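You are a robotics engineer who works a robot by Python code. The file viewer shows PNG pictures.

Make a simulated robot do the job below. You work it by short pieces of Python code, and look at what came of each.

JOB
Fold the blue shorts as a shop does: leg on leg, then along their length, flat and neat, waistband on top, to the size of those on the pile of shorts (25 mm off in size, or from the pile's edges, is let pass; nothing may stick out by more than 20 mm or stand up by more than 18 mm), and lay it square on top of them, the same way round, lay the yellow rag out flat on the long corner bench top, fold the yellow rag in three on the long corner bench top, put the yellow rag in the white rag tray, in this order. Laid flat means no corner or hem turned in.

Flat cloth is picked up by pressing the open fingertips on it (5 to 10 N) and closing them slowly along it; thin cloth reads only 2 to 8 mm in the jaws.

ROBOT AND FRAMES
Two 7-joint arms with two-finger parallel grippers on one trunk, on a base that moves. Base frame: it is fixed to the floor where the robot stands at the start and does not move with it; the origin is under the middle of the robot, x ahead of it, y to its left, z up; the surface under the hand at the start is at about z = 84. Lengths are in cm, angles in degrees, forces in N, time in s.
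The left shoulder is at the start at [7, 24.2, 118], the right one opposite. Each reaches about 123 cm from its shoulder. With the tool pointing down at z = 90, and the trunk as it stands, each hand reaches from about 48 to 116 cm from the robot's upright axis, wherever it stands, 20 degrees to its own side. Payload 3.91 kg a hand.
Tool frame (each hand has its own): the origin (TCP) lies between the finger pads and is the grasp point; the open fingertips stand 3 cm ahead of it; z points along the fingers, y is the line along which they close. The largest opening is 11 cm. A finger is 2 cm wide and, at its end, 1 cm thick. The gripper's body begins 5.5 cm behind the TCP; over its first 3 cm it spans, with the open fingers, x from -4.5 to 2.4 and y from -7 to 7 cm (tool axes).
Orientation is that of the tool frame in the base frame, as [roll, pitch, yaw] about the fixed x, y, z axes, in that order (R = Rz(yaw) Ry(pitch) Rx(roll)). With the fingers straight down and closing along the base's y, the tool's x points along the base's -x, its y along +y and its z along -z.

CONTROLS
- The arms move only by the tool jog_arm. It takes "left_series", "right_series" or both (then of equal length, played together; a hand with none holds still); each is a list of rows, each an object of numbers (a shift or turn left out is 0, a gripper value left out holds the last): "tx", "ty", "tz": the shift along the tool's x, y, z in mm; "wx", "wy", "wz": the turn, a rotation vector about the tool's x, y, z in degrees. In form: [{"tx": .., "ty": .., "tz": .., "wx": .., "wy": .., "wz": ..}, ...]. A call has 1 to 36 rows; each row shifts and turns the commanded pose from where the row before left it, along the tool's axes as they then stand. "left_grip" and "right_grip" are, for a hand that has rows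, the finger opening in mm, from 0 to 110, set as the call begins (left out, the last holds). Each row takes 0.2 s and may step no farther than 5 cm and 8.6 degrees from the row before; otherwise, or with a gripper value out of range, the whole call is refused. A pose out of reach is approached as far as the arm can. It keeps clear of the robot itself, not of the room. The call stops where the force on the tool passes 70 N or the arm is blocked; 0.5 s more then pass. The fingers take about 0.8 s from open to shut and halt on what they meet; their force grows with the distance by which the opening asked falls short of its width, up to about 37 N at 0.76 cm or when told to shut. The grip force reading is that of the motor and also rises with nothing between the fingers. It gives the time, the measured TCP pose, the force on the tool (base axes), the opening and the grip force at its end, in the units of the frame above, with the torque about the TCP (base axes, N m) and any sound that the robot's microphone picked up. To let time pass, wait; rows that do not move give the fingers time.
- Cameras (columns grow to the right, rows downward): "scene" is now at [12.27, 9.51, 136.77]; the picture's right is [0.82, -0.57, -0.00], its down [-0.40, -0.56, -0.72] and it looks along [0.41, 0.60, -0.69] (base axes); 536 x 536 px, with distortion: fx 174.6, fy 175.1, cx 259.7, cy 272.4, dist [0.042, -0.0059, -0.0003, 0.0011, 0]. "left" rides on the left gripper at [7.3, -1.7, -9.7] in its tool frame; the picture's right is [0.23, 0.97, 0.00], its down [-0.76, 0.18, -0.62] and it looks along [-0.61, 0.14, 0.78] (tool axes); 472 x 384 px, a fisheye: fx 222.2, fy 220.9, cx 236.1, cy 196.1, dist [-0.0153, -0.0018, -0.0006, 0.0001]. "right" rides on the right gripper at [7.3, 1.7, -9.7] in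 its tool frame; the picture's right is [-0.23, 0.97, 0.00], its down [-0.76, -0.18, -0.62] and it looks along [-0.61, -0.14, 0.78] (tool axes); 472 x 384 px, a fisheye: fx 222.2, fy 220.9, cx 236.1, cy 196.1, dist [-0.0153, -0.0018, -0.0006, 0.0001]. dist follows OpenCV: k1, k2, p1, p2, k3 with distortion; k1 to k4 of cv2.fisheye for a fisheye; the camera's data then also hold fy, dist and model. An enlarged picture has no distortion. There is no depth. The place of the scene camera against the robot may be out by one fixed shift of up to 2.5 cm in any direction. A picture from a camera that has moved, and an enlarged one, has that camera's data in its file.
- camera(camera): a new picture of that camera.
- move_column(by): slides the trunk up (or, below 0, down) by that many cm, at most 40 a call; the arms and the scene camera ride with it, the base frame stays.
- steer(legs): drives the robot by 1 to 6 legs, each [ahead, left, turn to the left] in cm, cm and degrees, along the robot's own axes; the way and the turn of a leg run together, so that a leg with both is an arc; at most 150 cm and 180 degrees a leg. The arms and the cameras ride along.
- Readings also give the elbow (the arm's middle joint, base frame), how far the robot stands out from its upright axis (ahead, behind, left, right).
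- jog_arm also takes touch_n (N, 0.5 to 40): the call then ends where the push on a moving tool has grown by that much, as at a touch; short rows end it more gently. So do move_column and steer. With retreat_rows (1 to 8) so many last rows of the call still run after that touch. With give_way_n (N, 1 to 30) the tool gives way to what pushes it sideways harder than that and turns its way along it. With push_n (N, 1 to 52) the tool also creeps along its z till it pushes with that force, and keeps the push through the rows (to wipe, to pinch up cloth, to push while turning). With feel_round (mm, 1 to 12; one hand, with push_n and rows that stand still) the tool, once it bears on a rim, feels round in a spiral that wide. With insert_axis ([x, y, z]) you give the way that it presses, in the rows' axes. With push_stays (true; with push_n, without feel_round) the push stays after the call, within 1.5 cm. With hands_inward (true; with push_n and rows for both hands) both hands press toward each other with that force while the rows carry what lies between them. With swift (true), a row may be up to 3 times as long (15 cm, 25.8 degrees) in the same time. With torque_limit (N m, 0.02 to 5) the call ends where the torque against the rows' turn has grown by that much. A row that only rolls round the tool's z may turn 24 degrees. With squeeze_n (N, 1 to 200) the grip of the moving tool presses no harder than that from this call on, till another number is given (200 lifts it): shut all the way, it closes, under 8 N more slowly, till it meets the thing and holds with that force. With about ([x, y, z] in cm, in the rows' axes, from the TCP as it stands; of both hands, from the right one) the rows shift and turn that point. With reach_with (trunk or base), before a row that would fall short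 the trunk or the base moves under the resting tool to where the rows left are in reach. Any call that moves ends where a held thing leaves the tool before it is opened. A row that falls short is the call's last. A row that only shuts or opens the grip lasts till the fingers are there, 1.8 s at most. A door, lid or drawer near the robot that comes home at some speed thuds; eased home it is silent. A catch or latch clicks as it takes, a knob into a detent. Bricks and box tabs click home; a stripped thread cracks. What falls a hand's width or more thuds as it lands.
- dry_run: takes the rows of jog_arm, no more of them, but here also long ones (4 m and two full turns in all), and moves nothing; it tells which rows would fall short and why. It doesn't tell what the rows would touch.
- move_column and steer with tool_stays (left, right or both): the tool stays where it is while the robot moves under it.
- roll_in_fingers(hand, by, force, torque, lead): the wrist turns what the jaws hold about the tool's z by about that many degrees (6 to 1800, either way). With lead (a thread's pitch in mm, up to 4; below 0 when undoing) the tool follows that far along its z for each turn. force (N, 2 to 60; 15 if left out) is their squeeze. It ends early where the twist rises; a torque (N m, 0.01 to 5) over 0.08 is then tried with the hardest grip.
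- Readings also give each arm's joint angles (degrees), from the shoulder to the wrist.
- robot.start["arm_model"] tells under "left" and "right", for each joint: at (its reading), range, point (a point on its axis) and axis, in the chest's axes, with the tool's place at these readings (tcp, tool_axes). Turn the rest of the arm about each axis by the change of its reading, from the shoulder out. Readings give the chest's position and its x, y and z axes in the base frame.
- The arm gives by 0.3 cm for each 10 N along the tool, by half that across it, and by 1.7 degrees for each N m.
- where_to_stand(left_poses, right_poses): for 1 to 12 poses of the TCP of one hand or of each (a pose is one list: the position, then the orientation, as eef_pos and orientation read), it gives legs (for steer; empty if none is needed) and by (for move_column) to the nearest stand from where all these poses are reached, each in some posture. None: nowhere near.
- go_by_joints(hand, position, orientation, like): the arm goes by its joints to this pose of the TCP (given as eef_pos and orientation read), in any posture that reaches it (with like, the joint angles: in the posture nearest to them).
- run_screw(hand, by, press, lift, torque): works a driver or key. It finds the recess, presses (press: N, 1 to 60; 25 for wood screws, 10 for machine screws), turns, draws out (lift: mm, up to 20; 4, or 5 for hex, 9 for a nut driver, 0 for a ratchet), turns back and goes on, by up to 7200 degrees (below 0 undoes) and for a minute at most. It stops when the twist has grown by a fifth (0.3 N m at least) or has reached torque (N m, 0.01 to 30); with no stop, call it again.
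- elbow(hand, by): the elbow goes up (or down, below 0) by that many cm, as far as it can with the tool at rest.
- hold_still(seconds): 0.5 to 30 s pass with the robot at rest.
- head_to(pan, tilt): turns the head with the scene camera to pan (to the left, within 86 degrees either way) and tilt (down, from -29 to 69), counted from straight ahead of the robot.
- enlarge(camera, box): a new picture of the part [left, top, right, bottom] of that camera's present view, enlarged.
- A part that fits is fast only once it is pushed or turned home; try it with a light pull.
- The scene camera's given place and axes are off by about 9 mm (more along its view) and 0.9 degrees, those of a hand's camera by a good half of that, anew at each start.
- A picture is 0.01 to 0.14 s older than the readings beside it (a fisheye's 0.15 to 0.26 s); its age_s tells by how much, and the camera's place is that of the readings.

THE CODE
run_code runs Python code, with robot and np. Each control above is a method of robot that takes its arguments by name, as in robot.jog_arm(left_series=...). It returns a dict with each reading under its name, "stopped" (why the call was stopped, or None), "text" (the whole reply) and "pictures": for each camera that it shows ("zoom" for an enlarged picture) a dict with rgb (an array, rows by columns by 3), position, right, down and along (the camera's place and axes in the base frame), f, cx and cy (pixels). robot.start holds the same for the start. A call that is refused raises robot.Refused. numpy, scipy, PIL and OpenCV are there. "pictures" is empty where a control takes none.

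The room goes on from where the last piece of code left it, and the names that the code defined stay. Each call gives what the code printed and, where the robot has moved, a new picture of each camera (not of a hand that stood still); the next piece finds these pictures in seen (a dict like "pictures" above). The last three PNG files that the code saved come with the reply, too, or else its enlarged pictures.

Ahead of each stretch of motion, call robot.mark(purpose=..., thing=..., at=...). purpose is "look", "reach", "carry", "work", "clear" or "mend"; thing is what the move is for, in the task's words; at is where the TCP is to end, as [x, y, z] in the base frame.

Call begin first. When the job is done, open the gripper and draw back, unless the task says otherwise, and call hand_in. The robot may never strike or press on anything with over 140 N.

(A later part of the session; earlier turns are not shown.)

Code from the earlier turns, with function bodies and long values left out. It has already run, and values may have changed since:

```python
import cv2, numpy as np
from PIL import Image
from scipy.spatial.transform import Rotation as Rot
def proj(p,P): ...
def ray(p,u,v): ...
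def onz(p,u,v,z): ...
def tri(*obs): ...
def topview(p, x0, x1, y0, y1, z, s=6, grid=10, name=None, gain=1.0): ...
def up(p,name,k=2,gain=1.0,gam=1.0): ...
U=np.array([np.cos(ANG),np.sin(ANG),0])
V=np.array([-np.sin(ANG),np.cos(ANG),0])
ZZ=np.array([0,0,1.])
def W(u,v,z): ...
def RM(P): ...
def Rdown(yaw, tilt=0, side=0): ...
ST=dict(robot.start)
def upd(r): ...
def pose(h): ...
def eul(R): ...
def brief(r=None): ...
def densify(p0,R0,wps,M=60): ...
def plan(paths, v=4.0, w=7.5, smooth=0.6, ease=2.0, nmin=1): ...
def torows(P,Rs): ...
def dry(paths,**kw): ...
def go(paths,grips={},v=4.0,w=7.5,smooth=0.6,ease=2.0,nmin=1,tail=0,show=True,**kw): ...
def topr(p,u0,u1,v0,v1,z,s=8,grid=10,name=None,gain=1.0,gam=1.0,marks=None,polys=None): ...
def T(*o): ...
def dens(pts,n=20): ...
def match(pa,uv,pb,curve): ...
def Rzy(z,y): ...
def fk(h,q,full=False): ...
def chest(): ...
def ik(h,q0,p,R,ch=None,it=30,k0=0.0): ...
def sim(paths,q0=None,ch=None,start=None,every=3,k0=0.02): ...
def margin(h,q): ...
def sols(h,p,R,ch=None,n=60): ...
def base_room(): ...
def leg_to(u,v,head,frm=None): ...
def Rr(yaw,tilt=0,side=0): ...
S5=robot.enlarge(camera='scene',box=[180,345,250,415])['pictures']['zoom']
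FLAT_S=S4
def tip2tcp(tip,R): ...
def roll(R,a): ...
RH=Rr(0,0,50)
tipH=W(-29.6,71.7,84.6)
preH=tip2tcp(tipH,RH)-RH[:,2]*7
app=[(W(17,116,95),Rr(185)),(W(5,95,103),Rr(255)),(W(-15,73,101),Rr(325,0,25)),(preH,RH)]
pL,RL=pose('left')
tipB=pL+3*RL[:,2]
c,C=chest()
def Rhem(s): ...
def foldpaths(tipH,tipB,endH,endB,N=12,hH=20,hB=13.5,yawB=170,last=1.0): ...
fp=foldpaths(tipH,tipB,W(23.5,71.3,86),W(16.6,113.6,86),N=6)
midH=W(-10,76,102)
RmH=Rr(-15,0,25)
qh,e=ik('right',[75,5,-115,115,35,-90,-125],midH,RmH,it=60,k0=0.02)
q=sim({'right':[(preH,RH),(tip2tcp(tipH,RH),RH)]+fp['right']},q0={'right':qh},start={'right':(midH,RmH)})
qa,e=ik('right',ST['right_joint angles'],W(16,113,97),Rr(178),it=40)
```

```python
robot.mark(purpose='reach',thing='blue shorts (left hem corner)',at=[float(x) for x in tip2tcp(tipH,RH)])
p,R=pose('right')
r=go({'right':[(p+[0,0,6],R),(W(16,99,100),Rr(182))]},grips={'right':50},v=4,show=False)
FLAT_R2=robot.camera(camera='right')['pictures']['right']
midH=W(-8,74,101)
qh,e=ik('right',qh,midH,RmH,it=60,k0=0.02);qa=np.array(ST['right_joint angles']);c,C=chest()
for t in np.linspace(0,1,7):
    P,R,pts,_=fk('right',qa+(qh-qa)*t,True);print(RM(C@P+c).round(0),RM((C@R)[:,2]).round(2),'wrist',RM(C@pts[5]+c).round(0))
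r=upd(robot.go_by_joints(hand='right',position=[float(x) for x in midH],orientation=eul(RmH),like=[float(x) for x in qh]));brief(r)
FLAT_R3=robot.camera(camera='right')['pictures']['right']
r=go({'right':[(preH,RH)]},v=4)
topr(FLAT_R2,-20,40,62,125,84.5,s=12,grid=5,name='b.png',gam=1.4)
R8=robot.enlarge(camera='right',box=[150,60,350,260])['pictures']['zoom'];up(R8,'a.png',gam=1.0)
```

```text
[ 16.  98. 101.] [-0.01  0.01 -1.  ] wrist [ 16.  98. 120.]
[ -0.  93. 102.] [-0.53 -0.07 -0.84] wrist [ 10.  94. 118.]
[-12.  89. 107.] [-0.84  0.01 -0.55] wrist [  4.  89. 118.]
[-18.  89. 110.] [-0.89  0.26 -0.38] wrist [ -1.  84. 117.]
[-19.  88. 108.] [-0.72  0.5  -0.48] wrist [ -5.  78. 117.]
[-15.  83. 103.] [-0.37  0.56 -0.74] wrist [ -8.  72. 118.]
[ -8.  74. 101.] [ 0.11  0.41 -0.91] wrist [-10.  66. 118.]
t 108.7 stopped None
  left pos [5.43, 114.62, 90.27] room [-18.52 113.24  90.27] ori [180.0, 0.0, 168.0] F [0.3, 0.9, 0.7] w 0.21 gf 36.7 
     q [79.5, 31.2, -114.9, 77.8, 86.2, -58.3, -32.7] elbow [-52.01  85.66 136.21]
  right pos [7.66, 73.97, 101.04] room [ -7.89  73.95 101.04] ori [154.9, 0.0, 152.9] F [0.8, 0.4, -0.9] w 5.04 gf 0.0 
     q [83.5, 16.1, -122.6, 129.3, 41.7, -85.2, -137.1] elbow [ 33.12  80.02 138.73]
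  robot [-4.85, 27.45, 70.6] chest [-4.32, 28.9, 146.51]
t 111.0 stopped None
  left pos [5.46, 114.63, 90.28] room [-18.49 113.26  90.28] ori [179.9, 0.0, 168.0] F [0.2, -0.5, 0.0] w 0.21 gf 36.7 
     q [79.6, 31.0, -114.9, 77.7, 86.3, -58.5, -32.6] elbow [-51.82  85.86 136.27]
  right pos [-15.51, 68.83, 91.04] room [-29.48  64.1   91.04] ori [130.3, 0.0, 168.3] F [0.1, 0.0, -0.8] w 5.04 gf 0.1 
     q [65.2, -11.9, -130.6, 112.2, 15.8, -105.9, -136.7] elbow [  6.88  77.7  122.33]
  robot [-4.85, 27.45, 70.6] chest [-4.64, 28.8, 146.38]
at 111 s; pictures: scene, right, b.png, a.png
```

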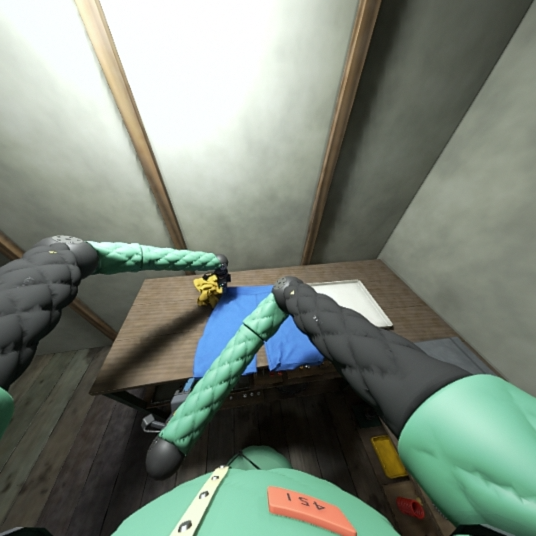

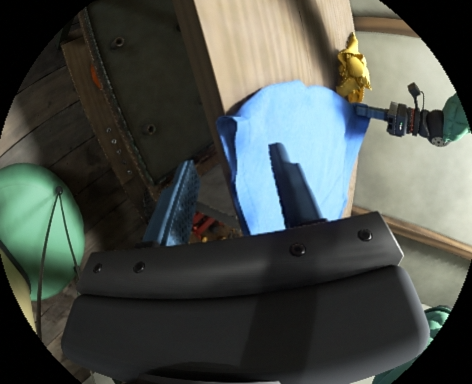

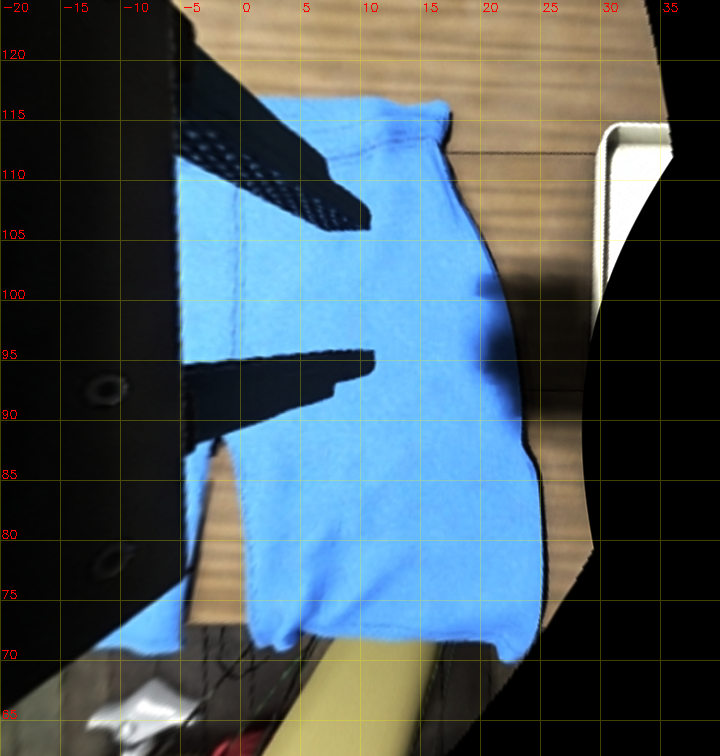

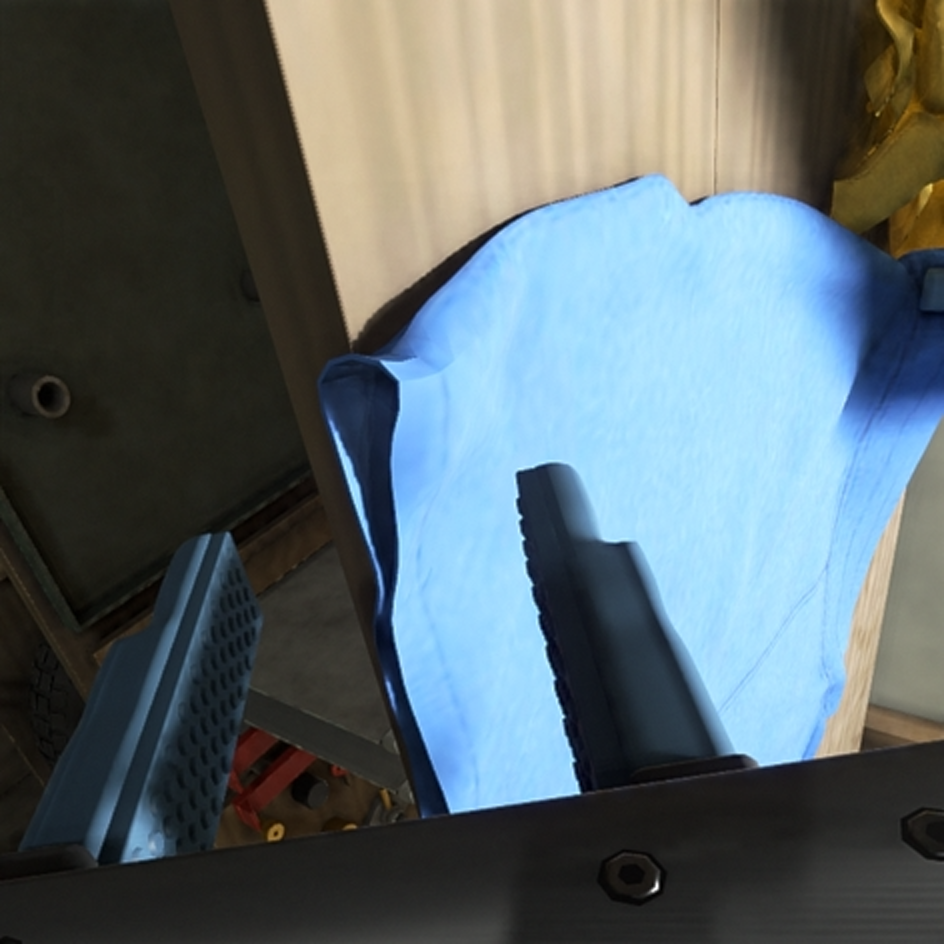

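```python
pR,RR=pose('right')
for s in(-1,1):
    print([ (proj(R8,pR+RR@np.array([dx,s*2.52,3]))*2).round() for dx in(1,-1)])
print('edge',[RM(onz(R8,u/2,v/2,84)) for u,v in [(265,0),(315,200),(350,345)]])
for z in (83.8,84.3,85,85.7): print(z,'bottom corner',RM(onz(R8,320/2,382/2,z)),'top',RM(onz(R8,398/2,382/2,z)),'hem@',RM(onz(R8,380/2,620/2,z)))
print(T((R8,320/2,382/2),(S5,212/2,550/2)),T((R8,398/2,382/2),(S5,215/2,506/2)),T((R8,352/2,355/2),(S5,181/2,515/2)))
print('scene edge',[RM(onz(S5,u/2,v/2,84)) for u,v in [(0,522),(180,497)]])
topr(FLAT_R3,-40,30,60,125,84.5,s=12,grid=5,name='b.png',gam=1.4)
```

```text
[array([250., 537.]), array([285., 627.])]
[array([535., 477.]), array([549., 576.])]
edge [array([-37.7 ,  71.26,  84.  ]), array([-34.33,  71.24,  84.  ]), array([-31.29,  71.18,  84.  ])]
83.8 bottom corner [-30.82  70.15  83.8 ] top [-29.76  72.67  83.8 ] hem@ [-24.09  69.87  83.8 ]
84.3 bottom corner [-31.03  69.73  84.3 ] top [-30.    72.16  84.3 ] hem@ [-24.53  69.46  84.3 ]
85 bottom corner [-31.32  69.14  85.  ] top [-30.34  71.45  85.  ] hem@ [-25.13  68.88  85.  ]
85.7 bottom corner [-31.61  68.55  85.7 ] top [-30.68  70.74  85.7 ] hem@ [-25.74  68.3   85.7 ]
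(array([-31.19,  70.12,  84.34]), [0.39, 0.39]) (array([-30.89,  70.79,  85.92]), [0.25, 0.25]) (array([-31.76,  70.68,  85.16]), [0.55, 0.55])
scene edge [array([-37.31,  72.01,  84.  ]), array([-32.59,  72.  ,  84.  ])]
at 111 s; pictures: b.png
```

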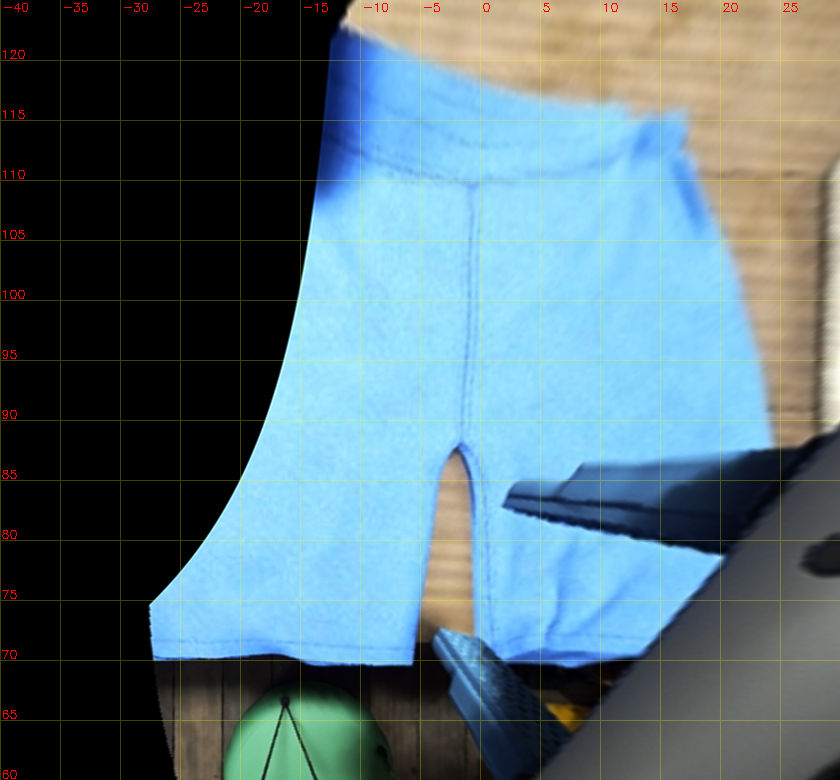

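```python
tipH=W(-29.7,71.8,84.5)
g=tip2tcp(tipH,RH)
r=go({'right':[(g-RH[:,2]*1.2,RH)]},v=2,show=False)
r=go({'right':[(g,RH)]},v=0.4,ease=0,touch_n=4)
R8=robot.enlarge(camera='right',box=[160,80,330,250])['pictures']['zoom'];up(R8,'a.png',gam=1.0)
r=upd(robot.jog_arm(right_series=[{'tx':0}]*6,right_grip=0,squeeze_n=36));brief(r)
R9=robot.enlarge(camera='right',box=[160,80,330,250])['pictures']['zoom'];up(R9,'b.png',gam=1.0)
```

```text
t 113.9 stopped None
  left pos [5.43, 114.62, 90.27] room [-18.52 113.24  90.27] ori [180.0, 0.0, 168.0] F [0.4, -0.3, -0.4] w 0.21 gf 37.6 
     q [79.6, 31.0, -114.9, 77.7, 86.3, -58.4, -32.6] elbow [-51.95  85.81 136.53]
  right pos [-14.46, 74.18, 86.18] room [-29.57  69.55  86.18] ori [129.9, 0.2, 168.1] F [1.0, -0.3, -0.4] w 5.04 gf 0.1 
     q [64.0, -9.7, -131.2, 104.8, 12.6, -98.4, -139.3] elbow [  8.92  77.35 121.06]
  robot [-4.85, 27.45, 70.6] chest [-4.64, 28.87, 146.52]
t 115.6 stopped None
  left pos [5.43, 114.62, 90.26] room [-18.52 113.24  90.26] ori [179.9, 0.0, 168.0] F [0.7, -0.4, 0.6] w 0.21 gf 36.9 
     q [79.5, 31.0, -114.9, 77.6, 86.3, -58.4, -32.7] elbow [-51.95  85.81 136.53]
  right pos [-14.53, 74.07, 86.38] room [-29.61  69.43  86.38] ori [129.2, -0.2, 168.1] F [1.1, 1.4, 11.0] w 0.29 gf 36.6 
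     q [64.0, -9.8, -131.2, 105.0, 12.1, -98.9, -138.9] elbow [  8.86  77.05 121.04]
  robot [-4.85, 27.45, 70.6] chest [-4.62, 28.82, 146.52]
at 116 s; pictures: scene, right, a.png, b.png
```

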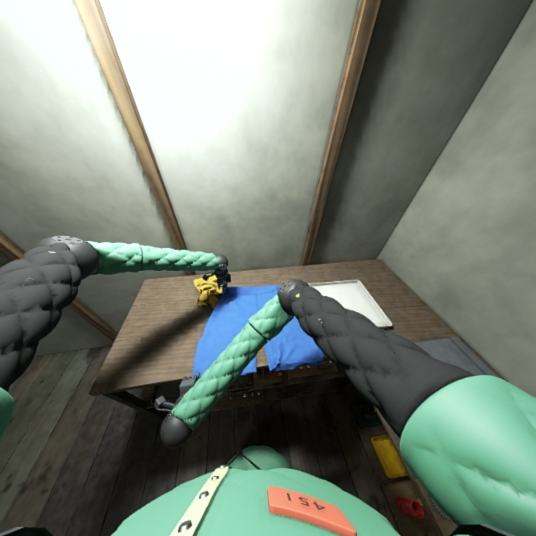

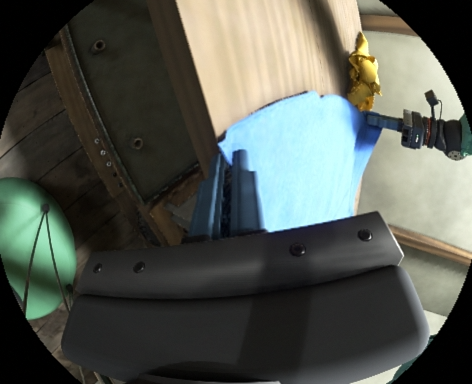

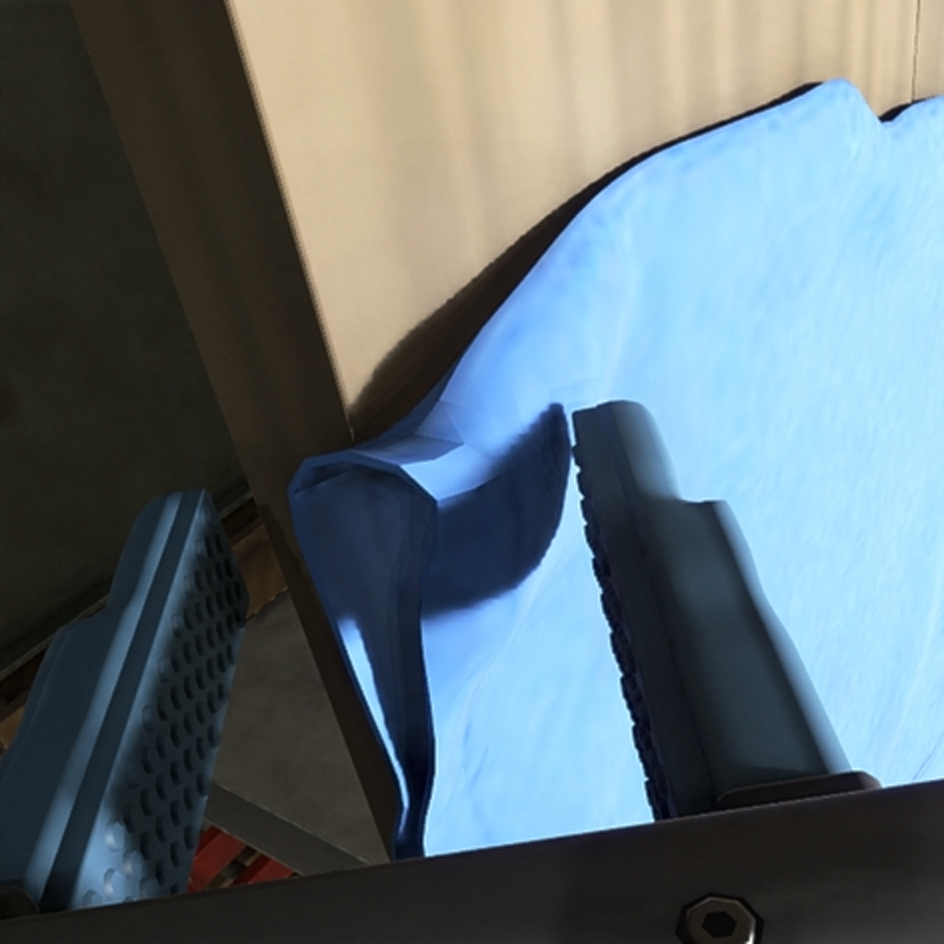

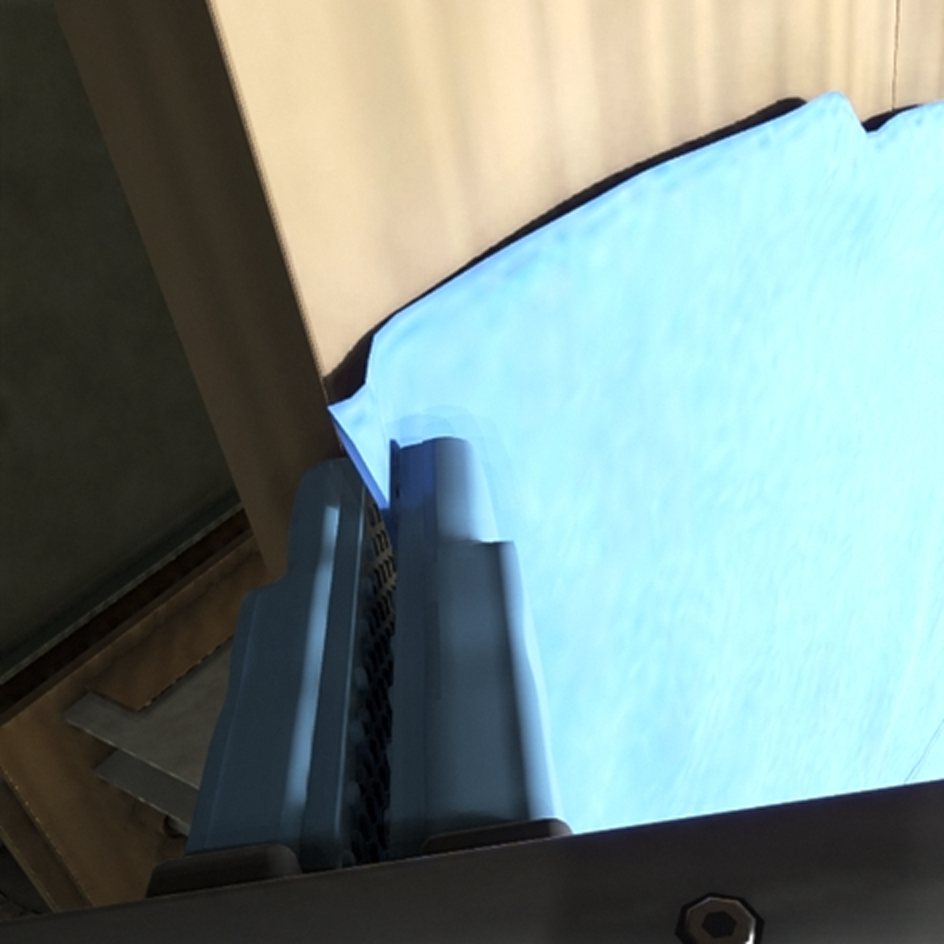

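```python
pR,RR=pose('right');tipH=pR+3*RR[:,2];pL,RL=pose('left');tipB=pL+3*RL[:,2]
endH=W(22.9,71.6,86.2);endB=W(16.1,113.4,86.5)
fp=foldpaths(tipH,tipB,endH,endB,N=24)
dry(fp,v=2.5,w=6)
robot.mark(purpose='work',thing='blue shorts (fold leg on leg)',at=[float(x) for x in fp['right'][-1][0]])
r=go({h:fp[h][:15] for h in fp},v=2.6,w=6,smooth=0.3)
S4=robot.enlarge(camera='scene',box=[180,250,370,440])['pictures']['zoom'];up(S4,'a.png',gam=0.9)
```

```text
35 rows: every row is in reach
t 121.2 stopped None
  left pos [28.86, 109.8, 101.95] room [  5.4  113.4  101.95] ori [174.6, -18.1, -84.8] F [-0.9, 0.1, -0.2] w 0.21 gf 37.0 
     q [84.4, 9.0, -112.4, 58.2, 113.5, -77.9, 67.8] elbow [-31.51  89.84 139.63]
  right pos [21.62, 69.0, 106.6] room [  6.8   71.99 106.6 ] ori [-170.7, -21.3, 53.7] F [1.1, 1.2, -1.0] w 0.28 gf 37.2 
     q [46.3, 46.9, -79.7, 142.0, 30.6, -94.8, -77.9] elbow [ 55.43  53.48 119.16]
  robot [-4.85, 27.45, 70.6] chest [-3.97, 28.64, 146.32]
at 122 s; pictures: scene, right, left, a.png
```

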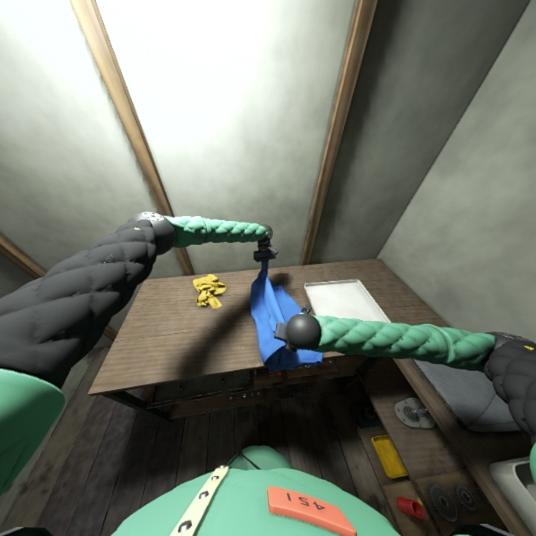

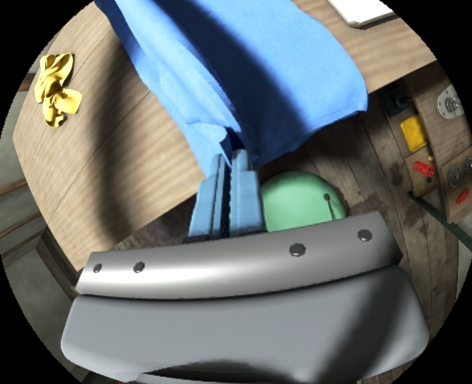

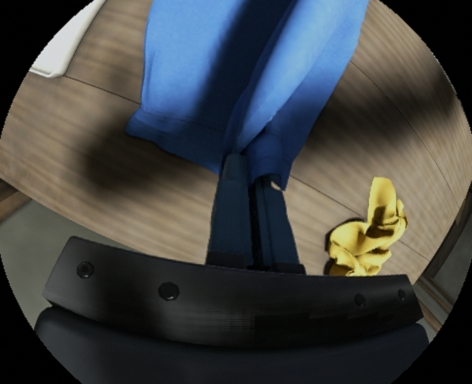

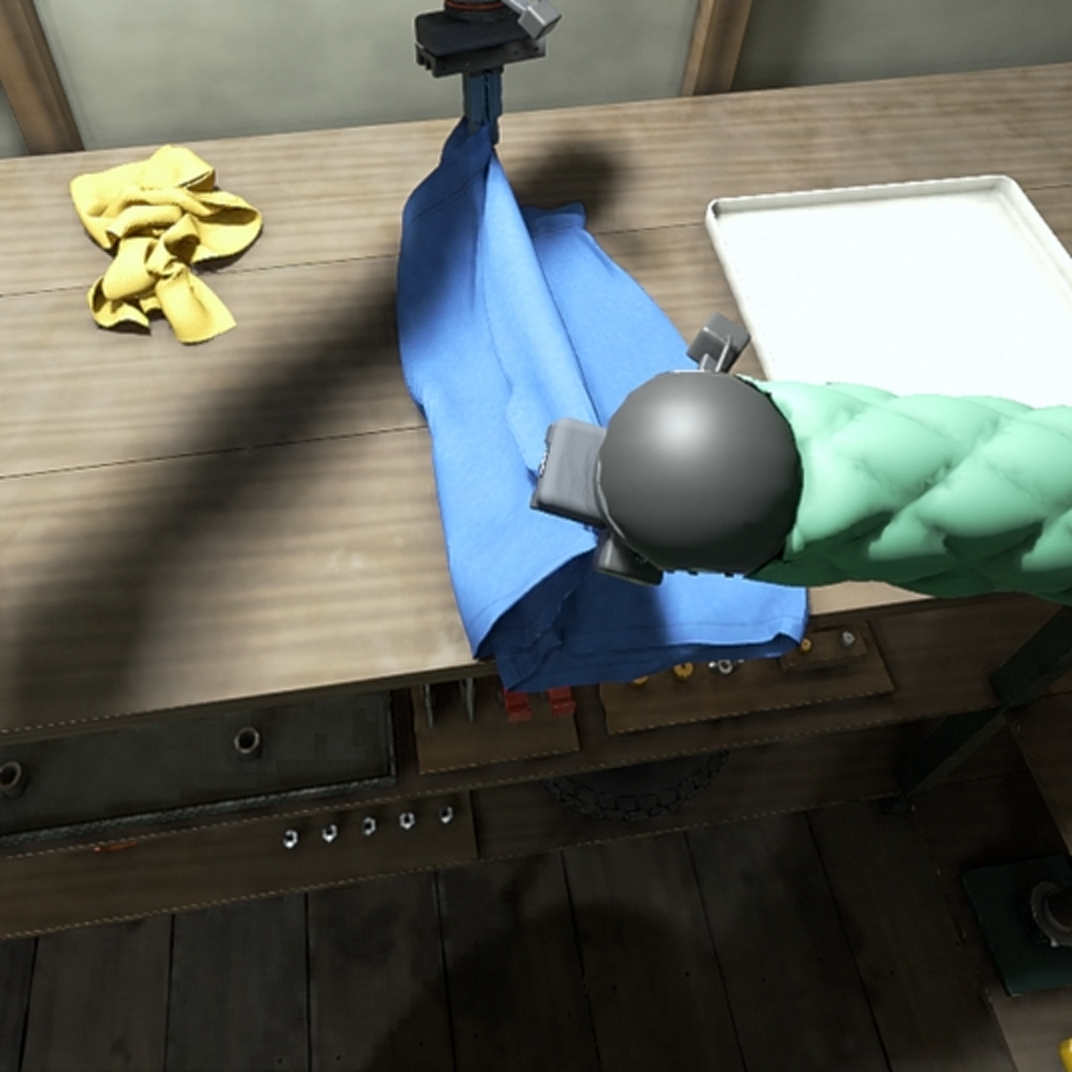

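```python
MID_L=seen['left'];MID_R=seen['right']
r=go({h:fp[h][15:] for h in fp},v=2.2,w=6,smooth=0.3)
S4=robot.enlarge(camera='scene',box=[230,260,370,400])['pictures']['zoom'];up(S4,'a.png',gam=0.9)
R8=robot.enlarge(camera='right',box=[130,60,330,260])['pictures']['zoom'];up(R8,'b.png',gam=1.0)
L8=robot.enlarge(camera='left',box=[130,60,330,260])['pictures']['zoom'];up(L8,'c.png',gam=0.8)
```

```text
t 125.0 stopped None
  left pos [39.53, 107.69, 89.61] room [ 16.28 113.56  89.61] ori [179.8, 0.2, -22.1] F [0.4, -0.9, 0.5] w 0.21 gf 37.2 
     q [79.2, -4.9, -124.0, 46.7, 105.5, -58.7, 137.9] elbow [-18.86  86.79 134.64]
  right pos [36.85, 63.14, 88.66] room [22.92 69.42 88.66] ori [-135.0, 0.1, -12.2] F [0.4, 1.1, 0.1] w 0.25 gf 37.0 
     q [10.6, 63.3, -66.7, 129.1, -14.9, -57.4, -8.8] elbow [ 61.73  29.96 119.45]
  robot [-4.85, 27.45, 70.6] chest [-3.56, 28.35, 146.48]
at 125 s; pictures: scene, right, left, a.png, b.png, c.png
```

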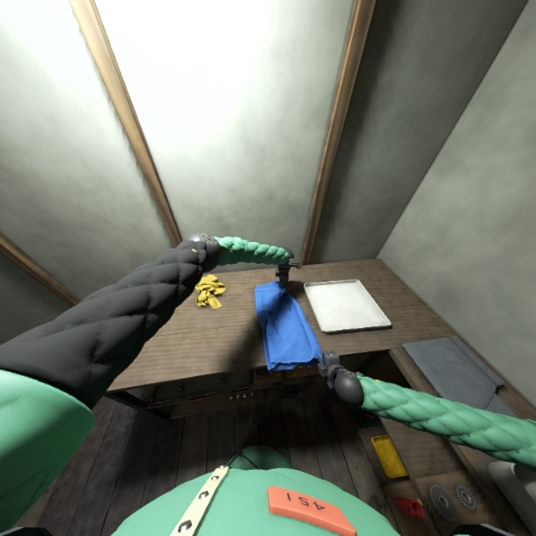

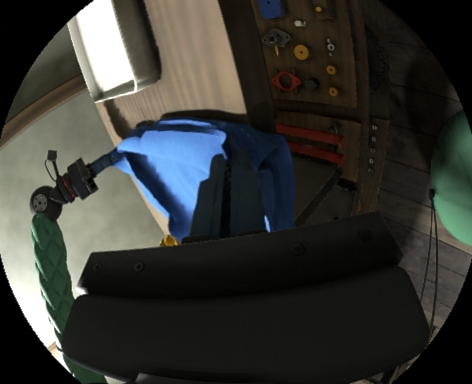

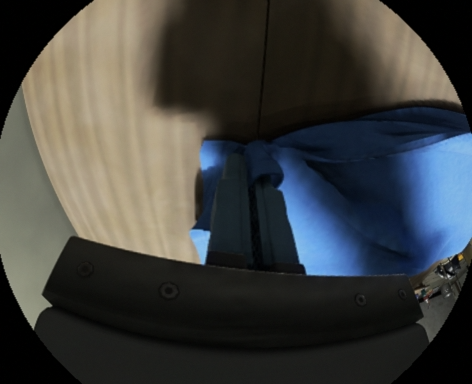

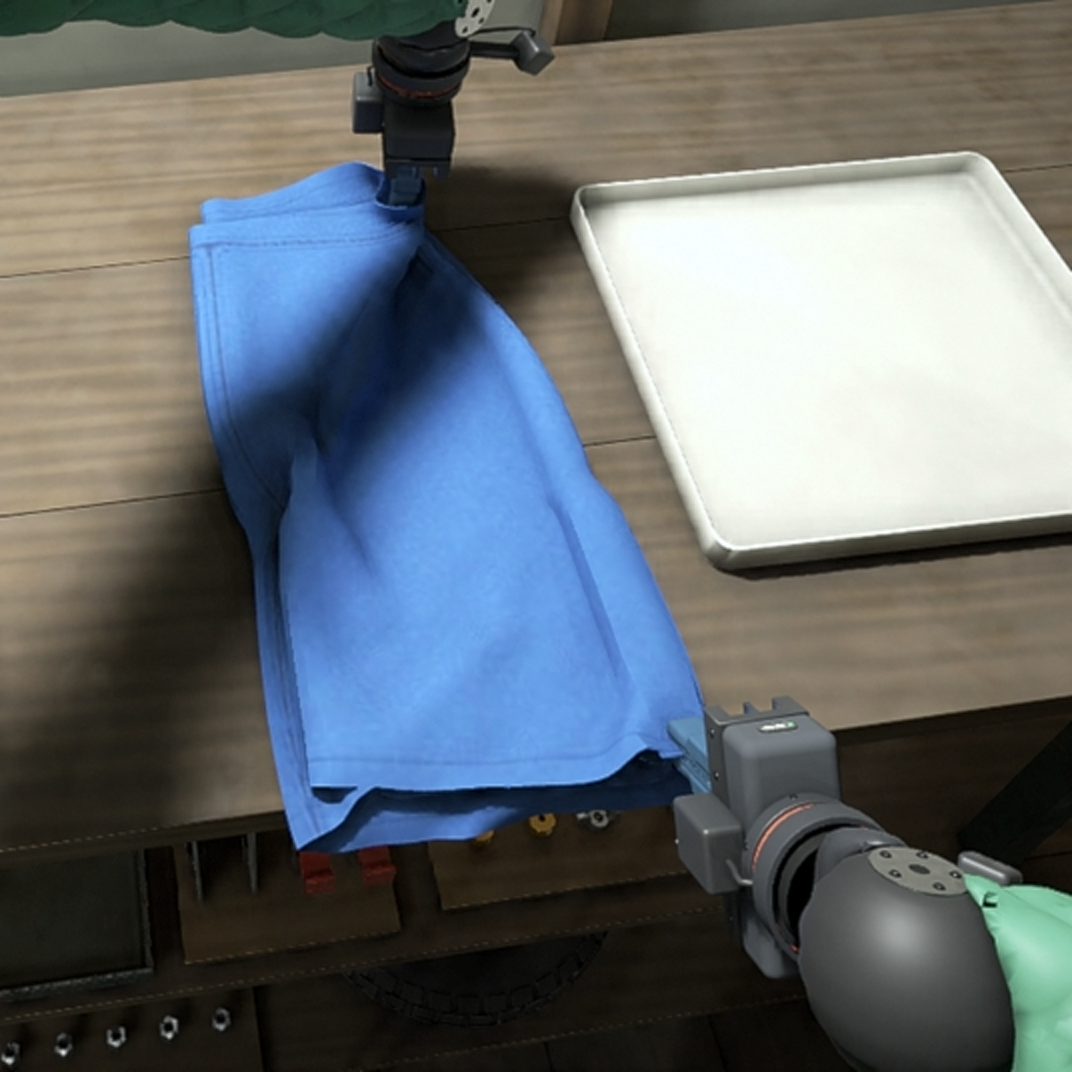

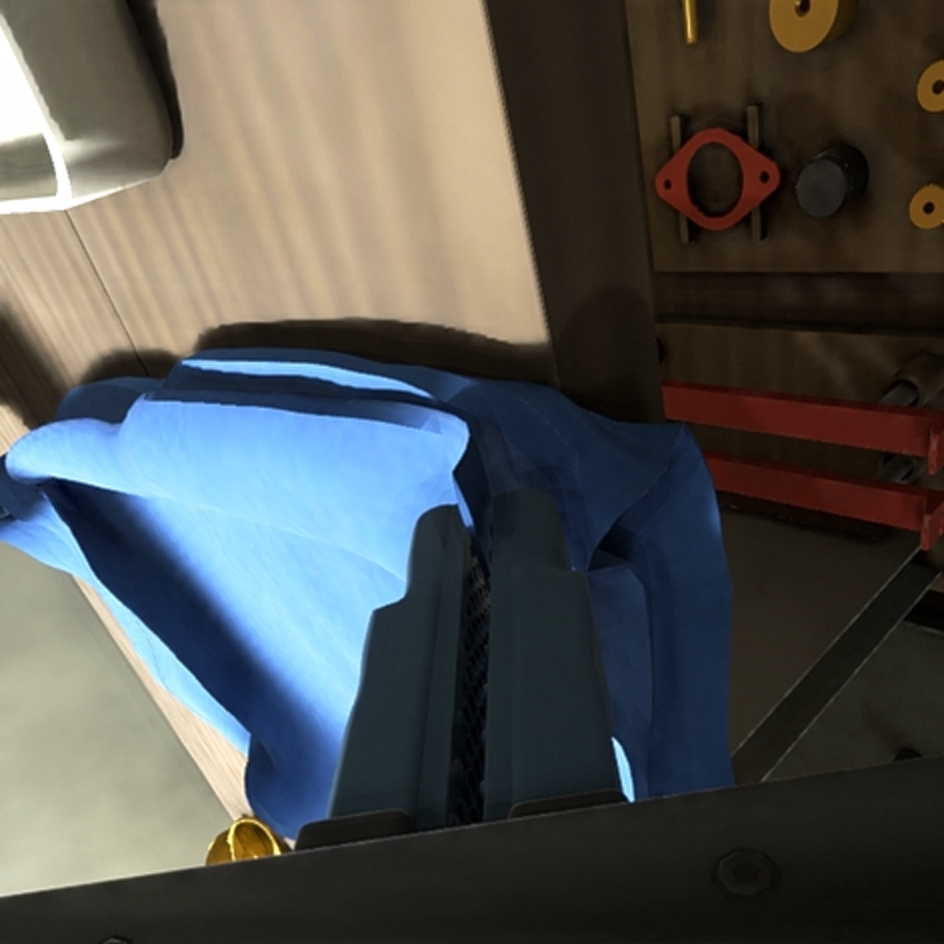

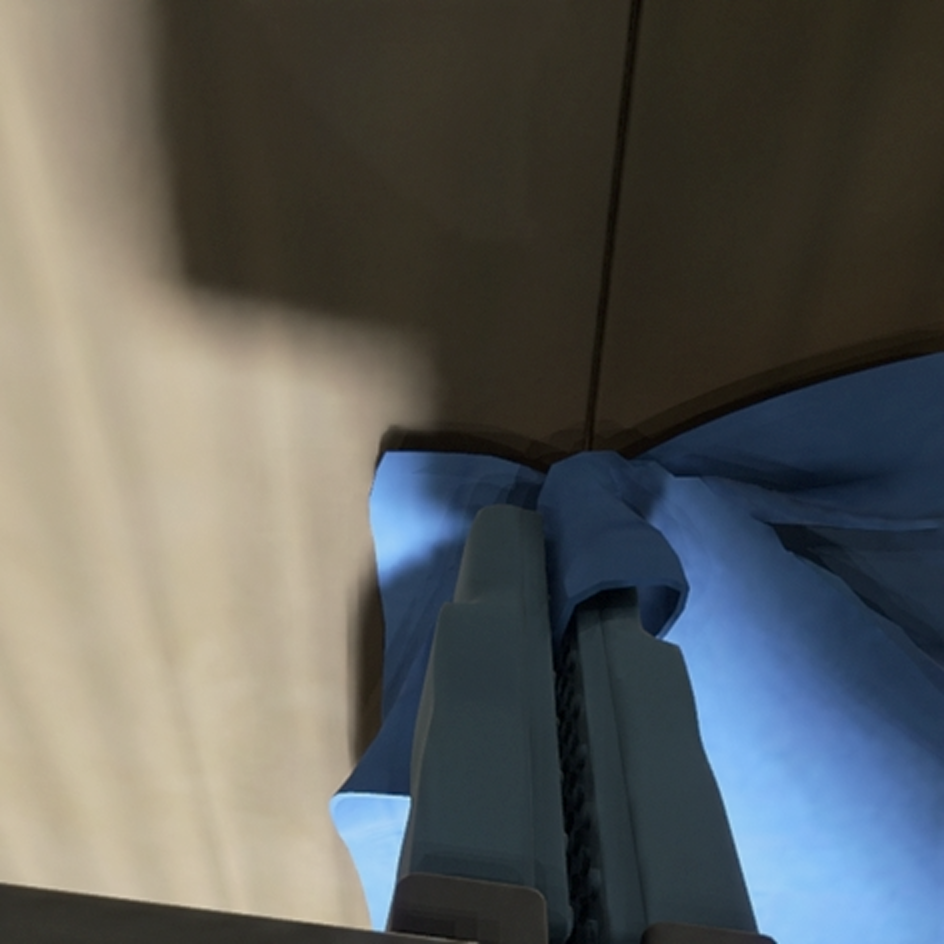

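```python
S9=robot.enlarge(camera='scene',box=[245,272,320,347])['pictures']['zoom'];up(S9,'a.png',gam=0.7)
L9=robot.enlarge(camera='left',box=[250,80,472,300])['pictures']['zoom'];up(L9,'b.png',gam=0.7)
R9=robot.enlarge(camera='right',box=[100,110,230,240])['pictures']['zoom'];up(R9,'c.png',gam=0.8)
```

```text
at 125 s; pictures: a.png, b.png, c.png
```

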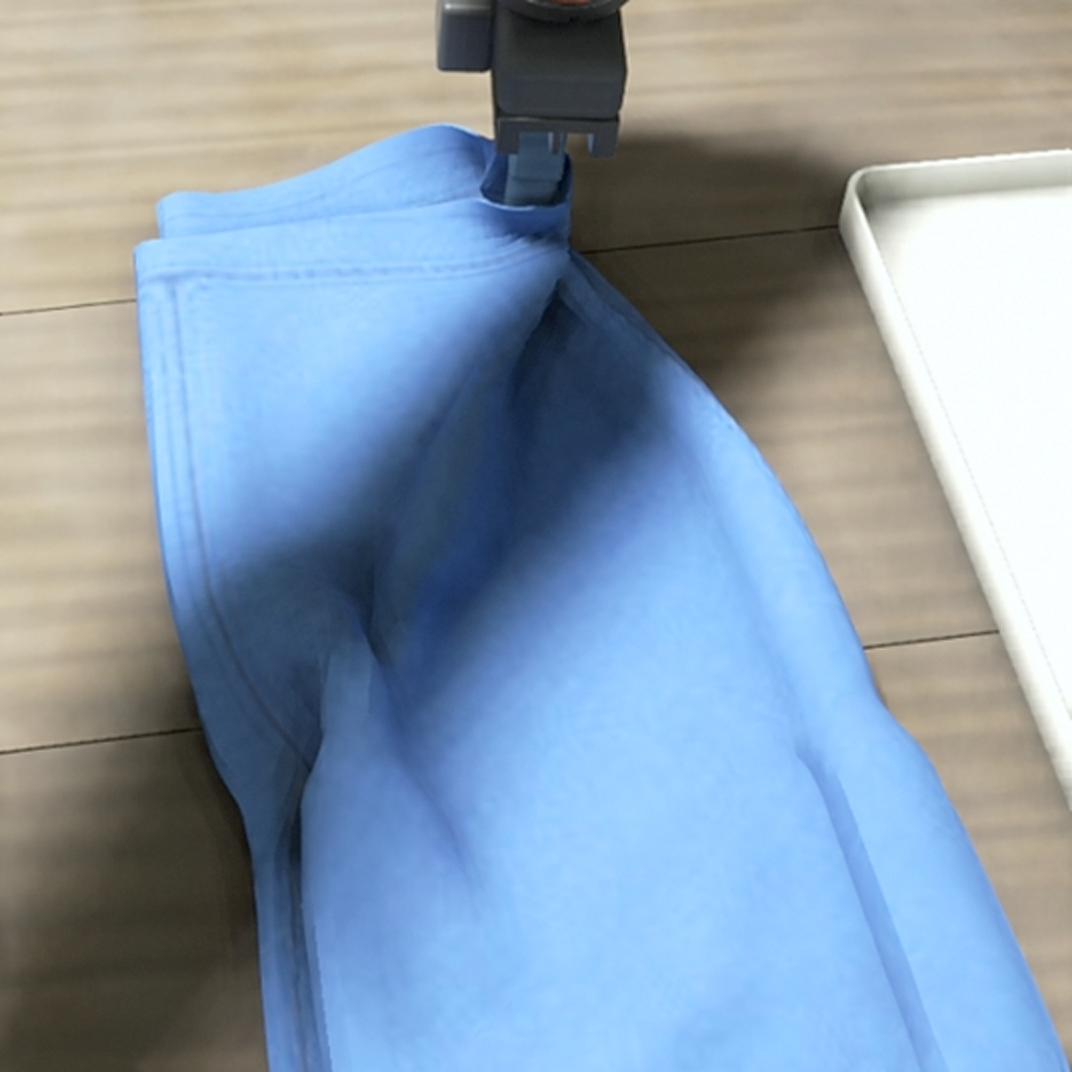

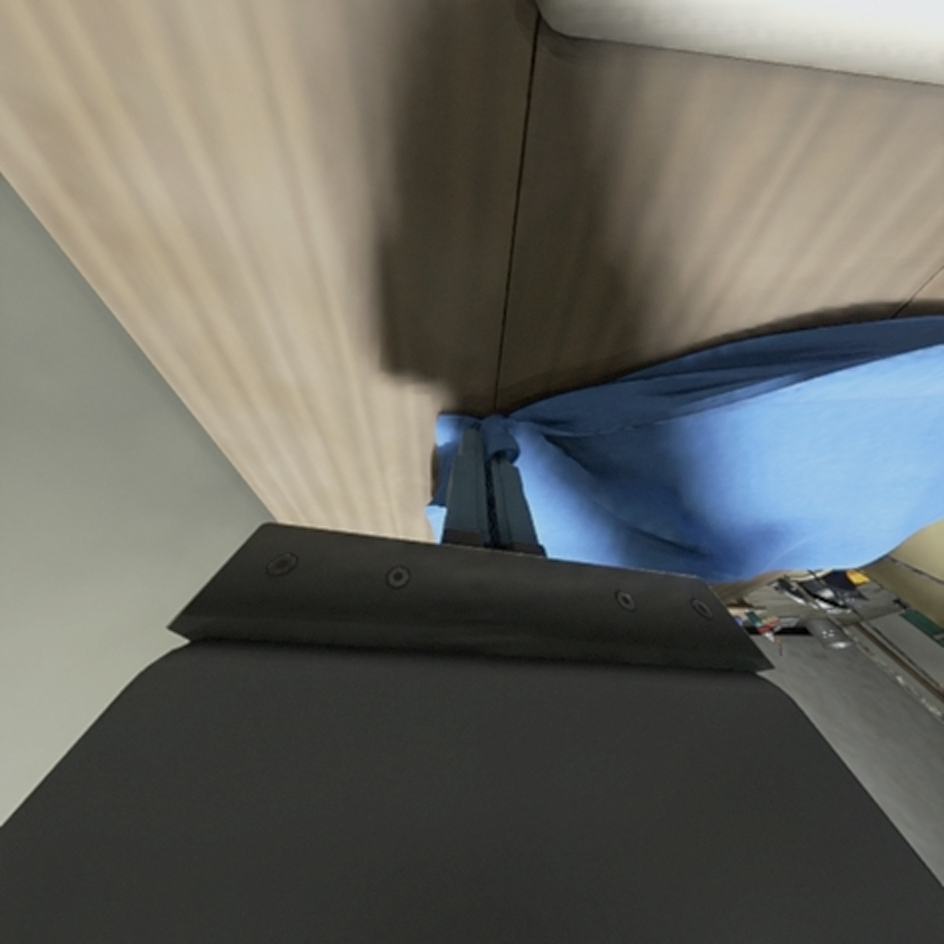

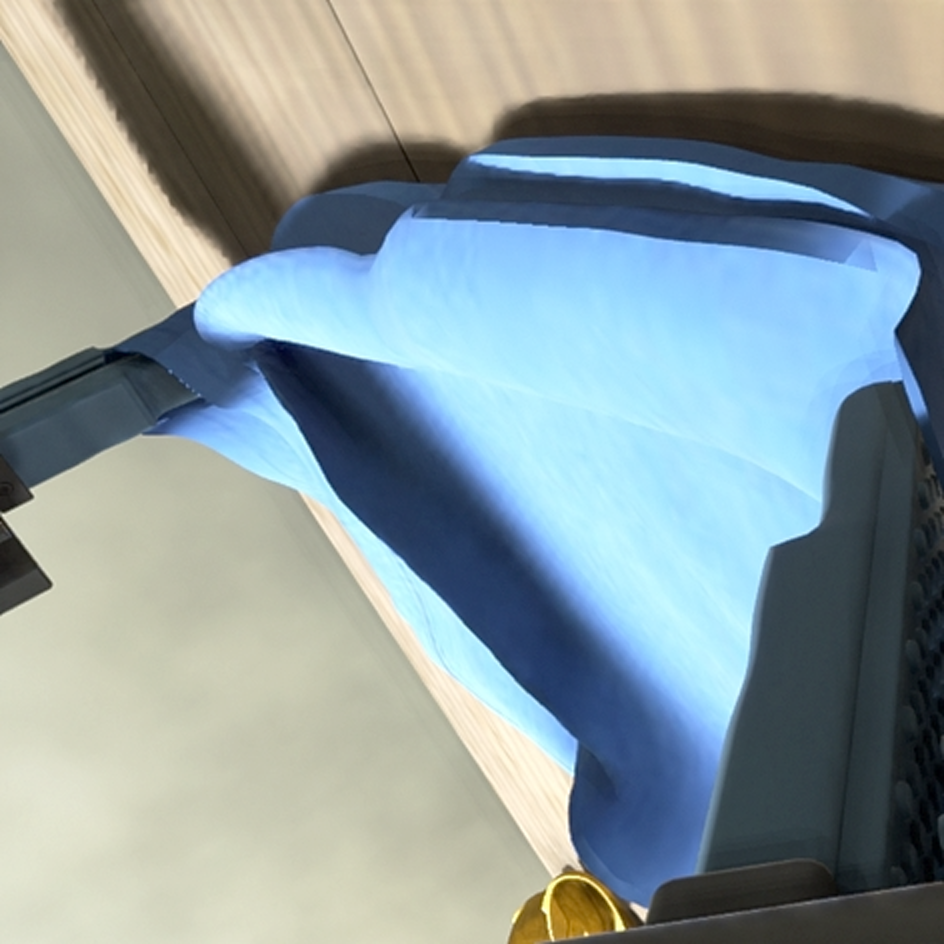

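```python
a=topr(S4,-12,32,62,124,85.3,s=14,grid=5,gam=0.7);b=topr(FLAT_S,-12,32,62,124,84.5,s=14,grid=5,gam=1.3)
Image.fromarray(np.hstack([a,b])).save('a.png')
print('top notch',T((R9,410/2,210/2),(S9,805/2,755/2)),'bottom notch',T((R9,470/2,156/2),(S9,920/2,745/2)))
print('crotch bump',T((R9,572/2,800/2),(S9,330/2,660/2)))
```

```text
top notch (array([21.78, 89.71, 84.26]), [1.71, 1.71]) bottom notch (array([24.22, 88.45, 84.15]), [0.2, 0.2])
crotch bump (array([ 4.08, 93.91, 87.25]), [1.04, 1.04])
at 125 s; pictures: a.png
```

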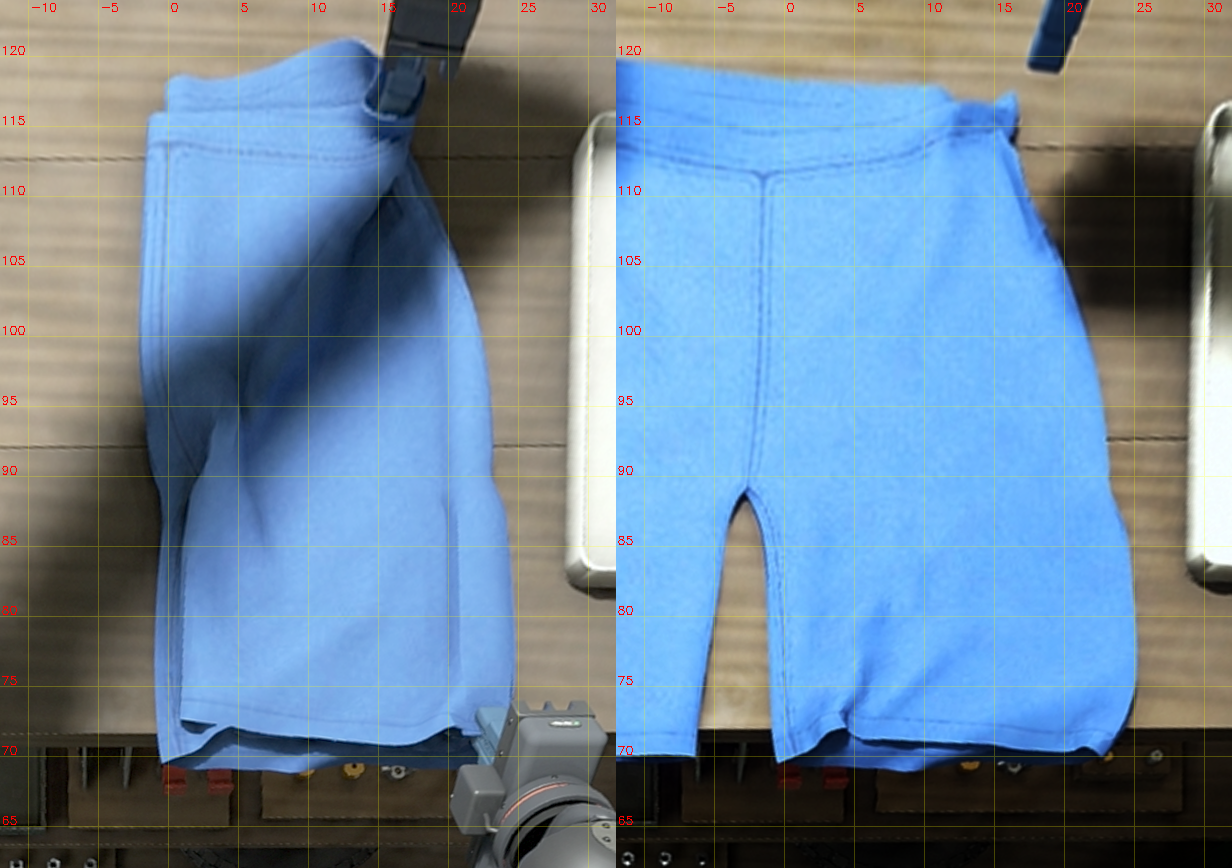

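```python
endH=W(23.0,70.4,86.0);endB=W(15.6,110.4,86.2)
def foldpose(s):
    a=np.pi*s;f=(1-np.cos(a))/2
    Rh=Rhem(s);th=tipH+(endH-tipH)*f+ZZ*20*np.sin(a)+V*2.2*np.sin(a)
    tl=np.interp(s,[0,0.5,1],[0,22,22])
    Rb=Rot.from_rotvec(-U*np.radians(tl)).as_matrix()@Rr(180*s);tb=tipB+(endB-tipB)*f+ZZ*13.5*np.sin(a)-V*0.7*np.sin(a)
    return (tip2tcp(tb,Rb),Rb),(tip2tcp(th,Rh),Rh)
def fpath(ss):
    o=[foldpose(s) for s in ss];return {'left':[x[0] for x in o],'right':[x[1] for x in o]}
upp=fpath([0.88,0.8,0.72,0.64,0.56]);dn=fpath([0.64,0.72,0.8,0.88,0.94,1.0])
dry({h:upp[h]+dn[h] for h in upp},v=2.6,w=6)
robot.mark(purpose='mend',thing='blue shorts (re-lay the top leg without the wave)',at=[float(x) for x in dn['right'][-1][0]])
r=go(upp,v=2.6,w=6,smooth=0.3)
S4=robot.enlarge(camera='scene',box=[230,260,370,400])['pictures']['zoom'];up(S4,'a.png',gam=0.8)
a=topr(S4,-12,32,62,124,84.5,s=14,grid=5,gam=0.7,name='b.png')
```

```text
31 rows: every row is in reach
t 129.5 stopped None
  left pos [24.83, 109.09, 102.68] room [  1.61 111.87 102.68] ori [175.7, -21.5, -90.1] F [-0.7, 0.0, -1.2] w 0.21 gf 36.7 
     q [83.7, 13.6, -109.8, 63.0, 112.4, -80.6, 63.2] elbow [-36.02  89.51 139.25]
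  right pos [16.21, 70.06, 107.47] room [  1.29  71.9  107.47] ori [-175.1, -24.1, 66.2] F [0.9, 0.6, -1.1] w 0.26 gf 36.8 
     q [48.5, 39.5, -82.9, 141.2, 28.8, -99.6, -85.4] elbow [ 50.34  58.36 117.79]
  robot [-4.85, 27.45, 70.6] chest [-4.0, 28.71, 146.41]
at 130 s; pictures: scene, right, left, a.png, b.png
```

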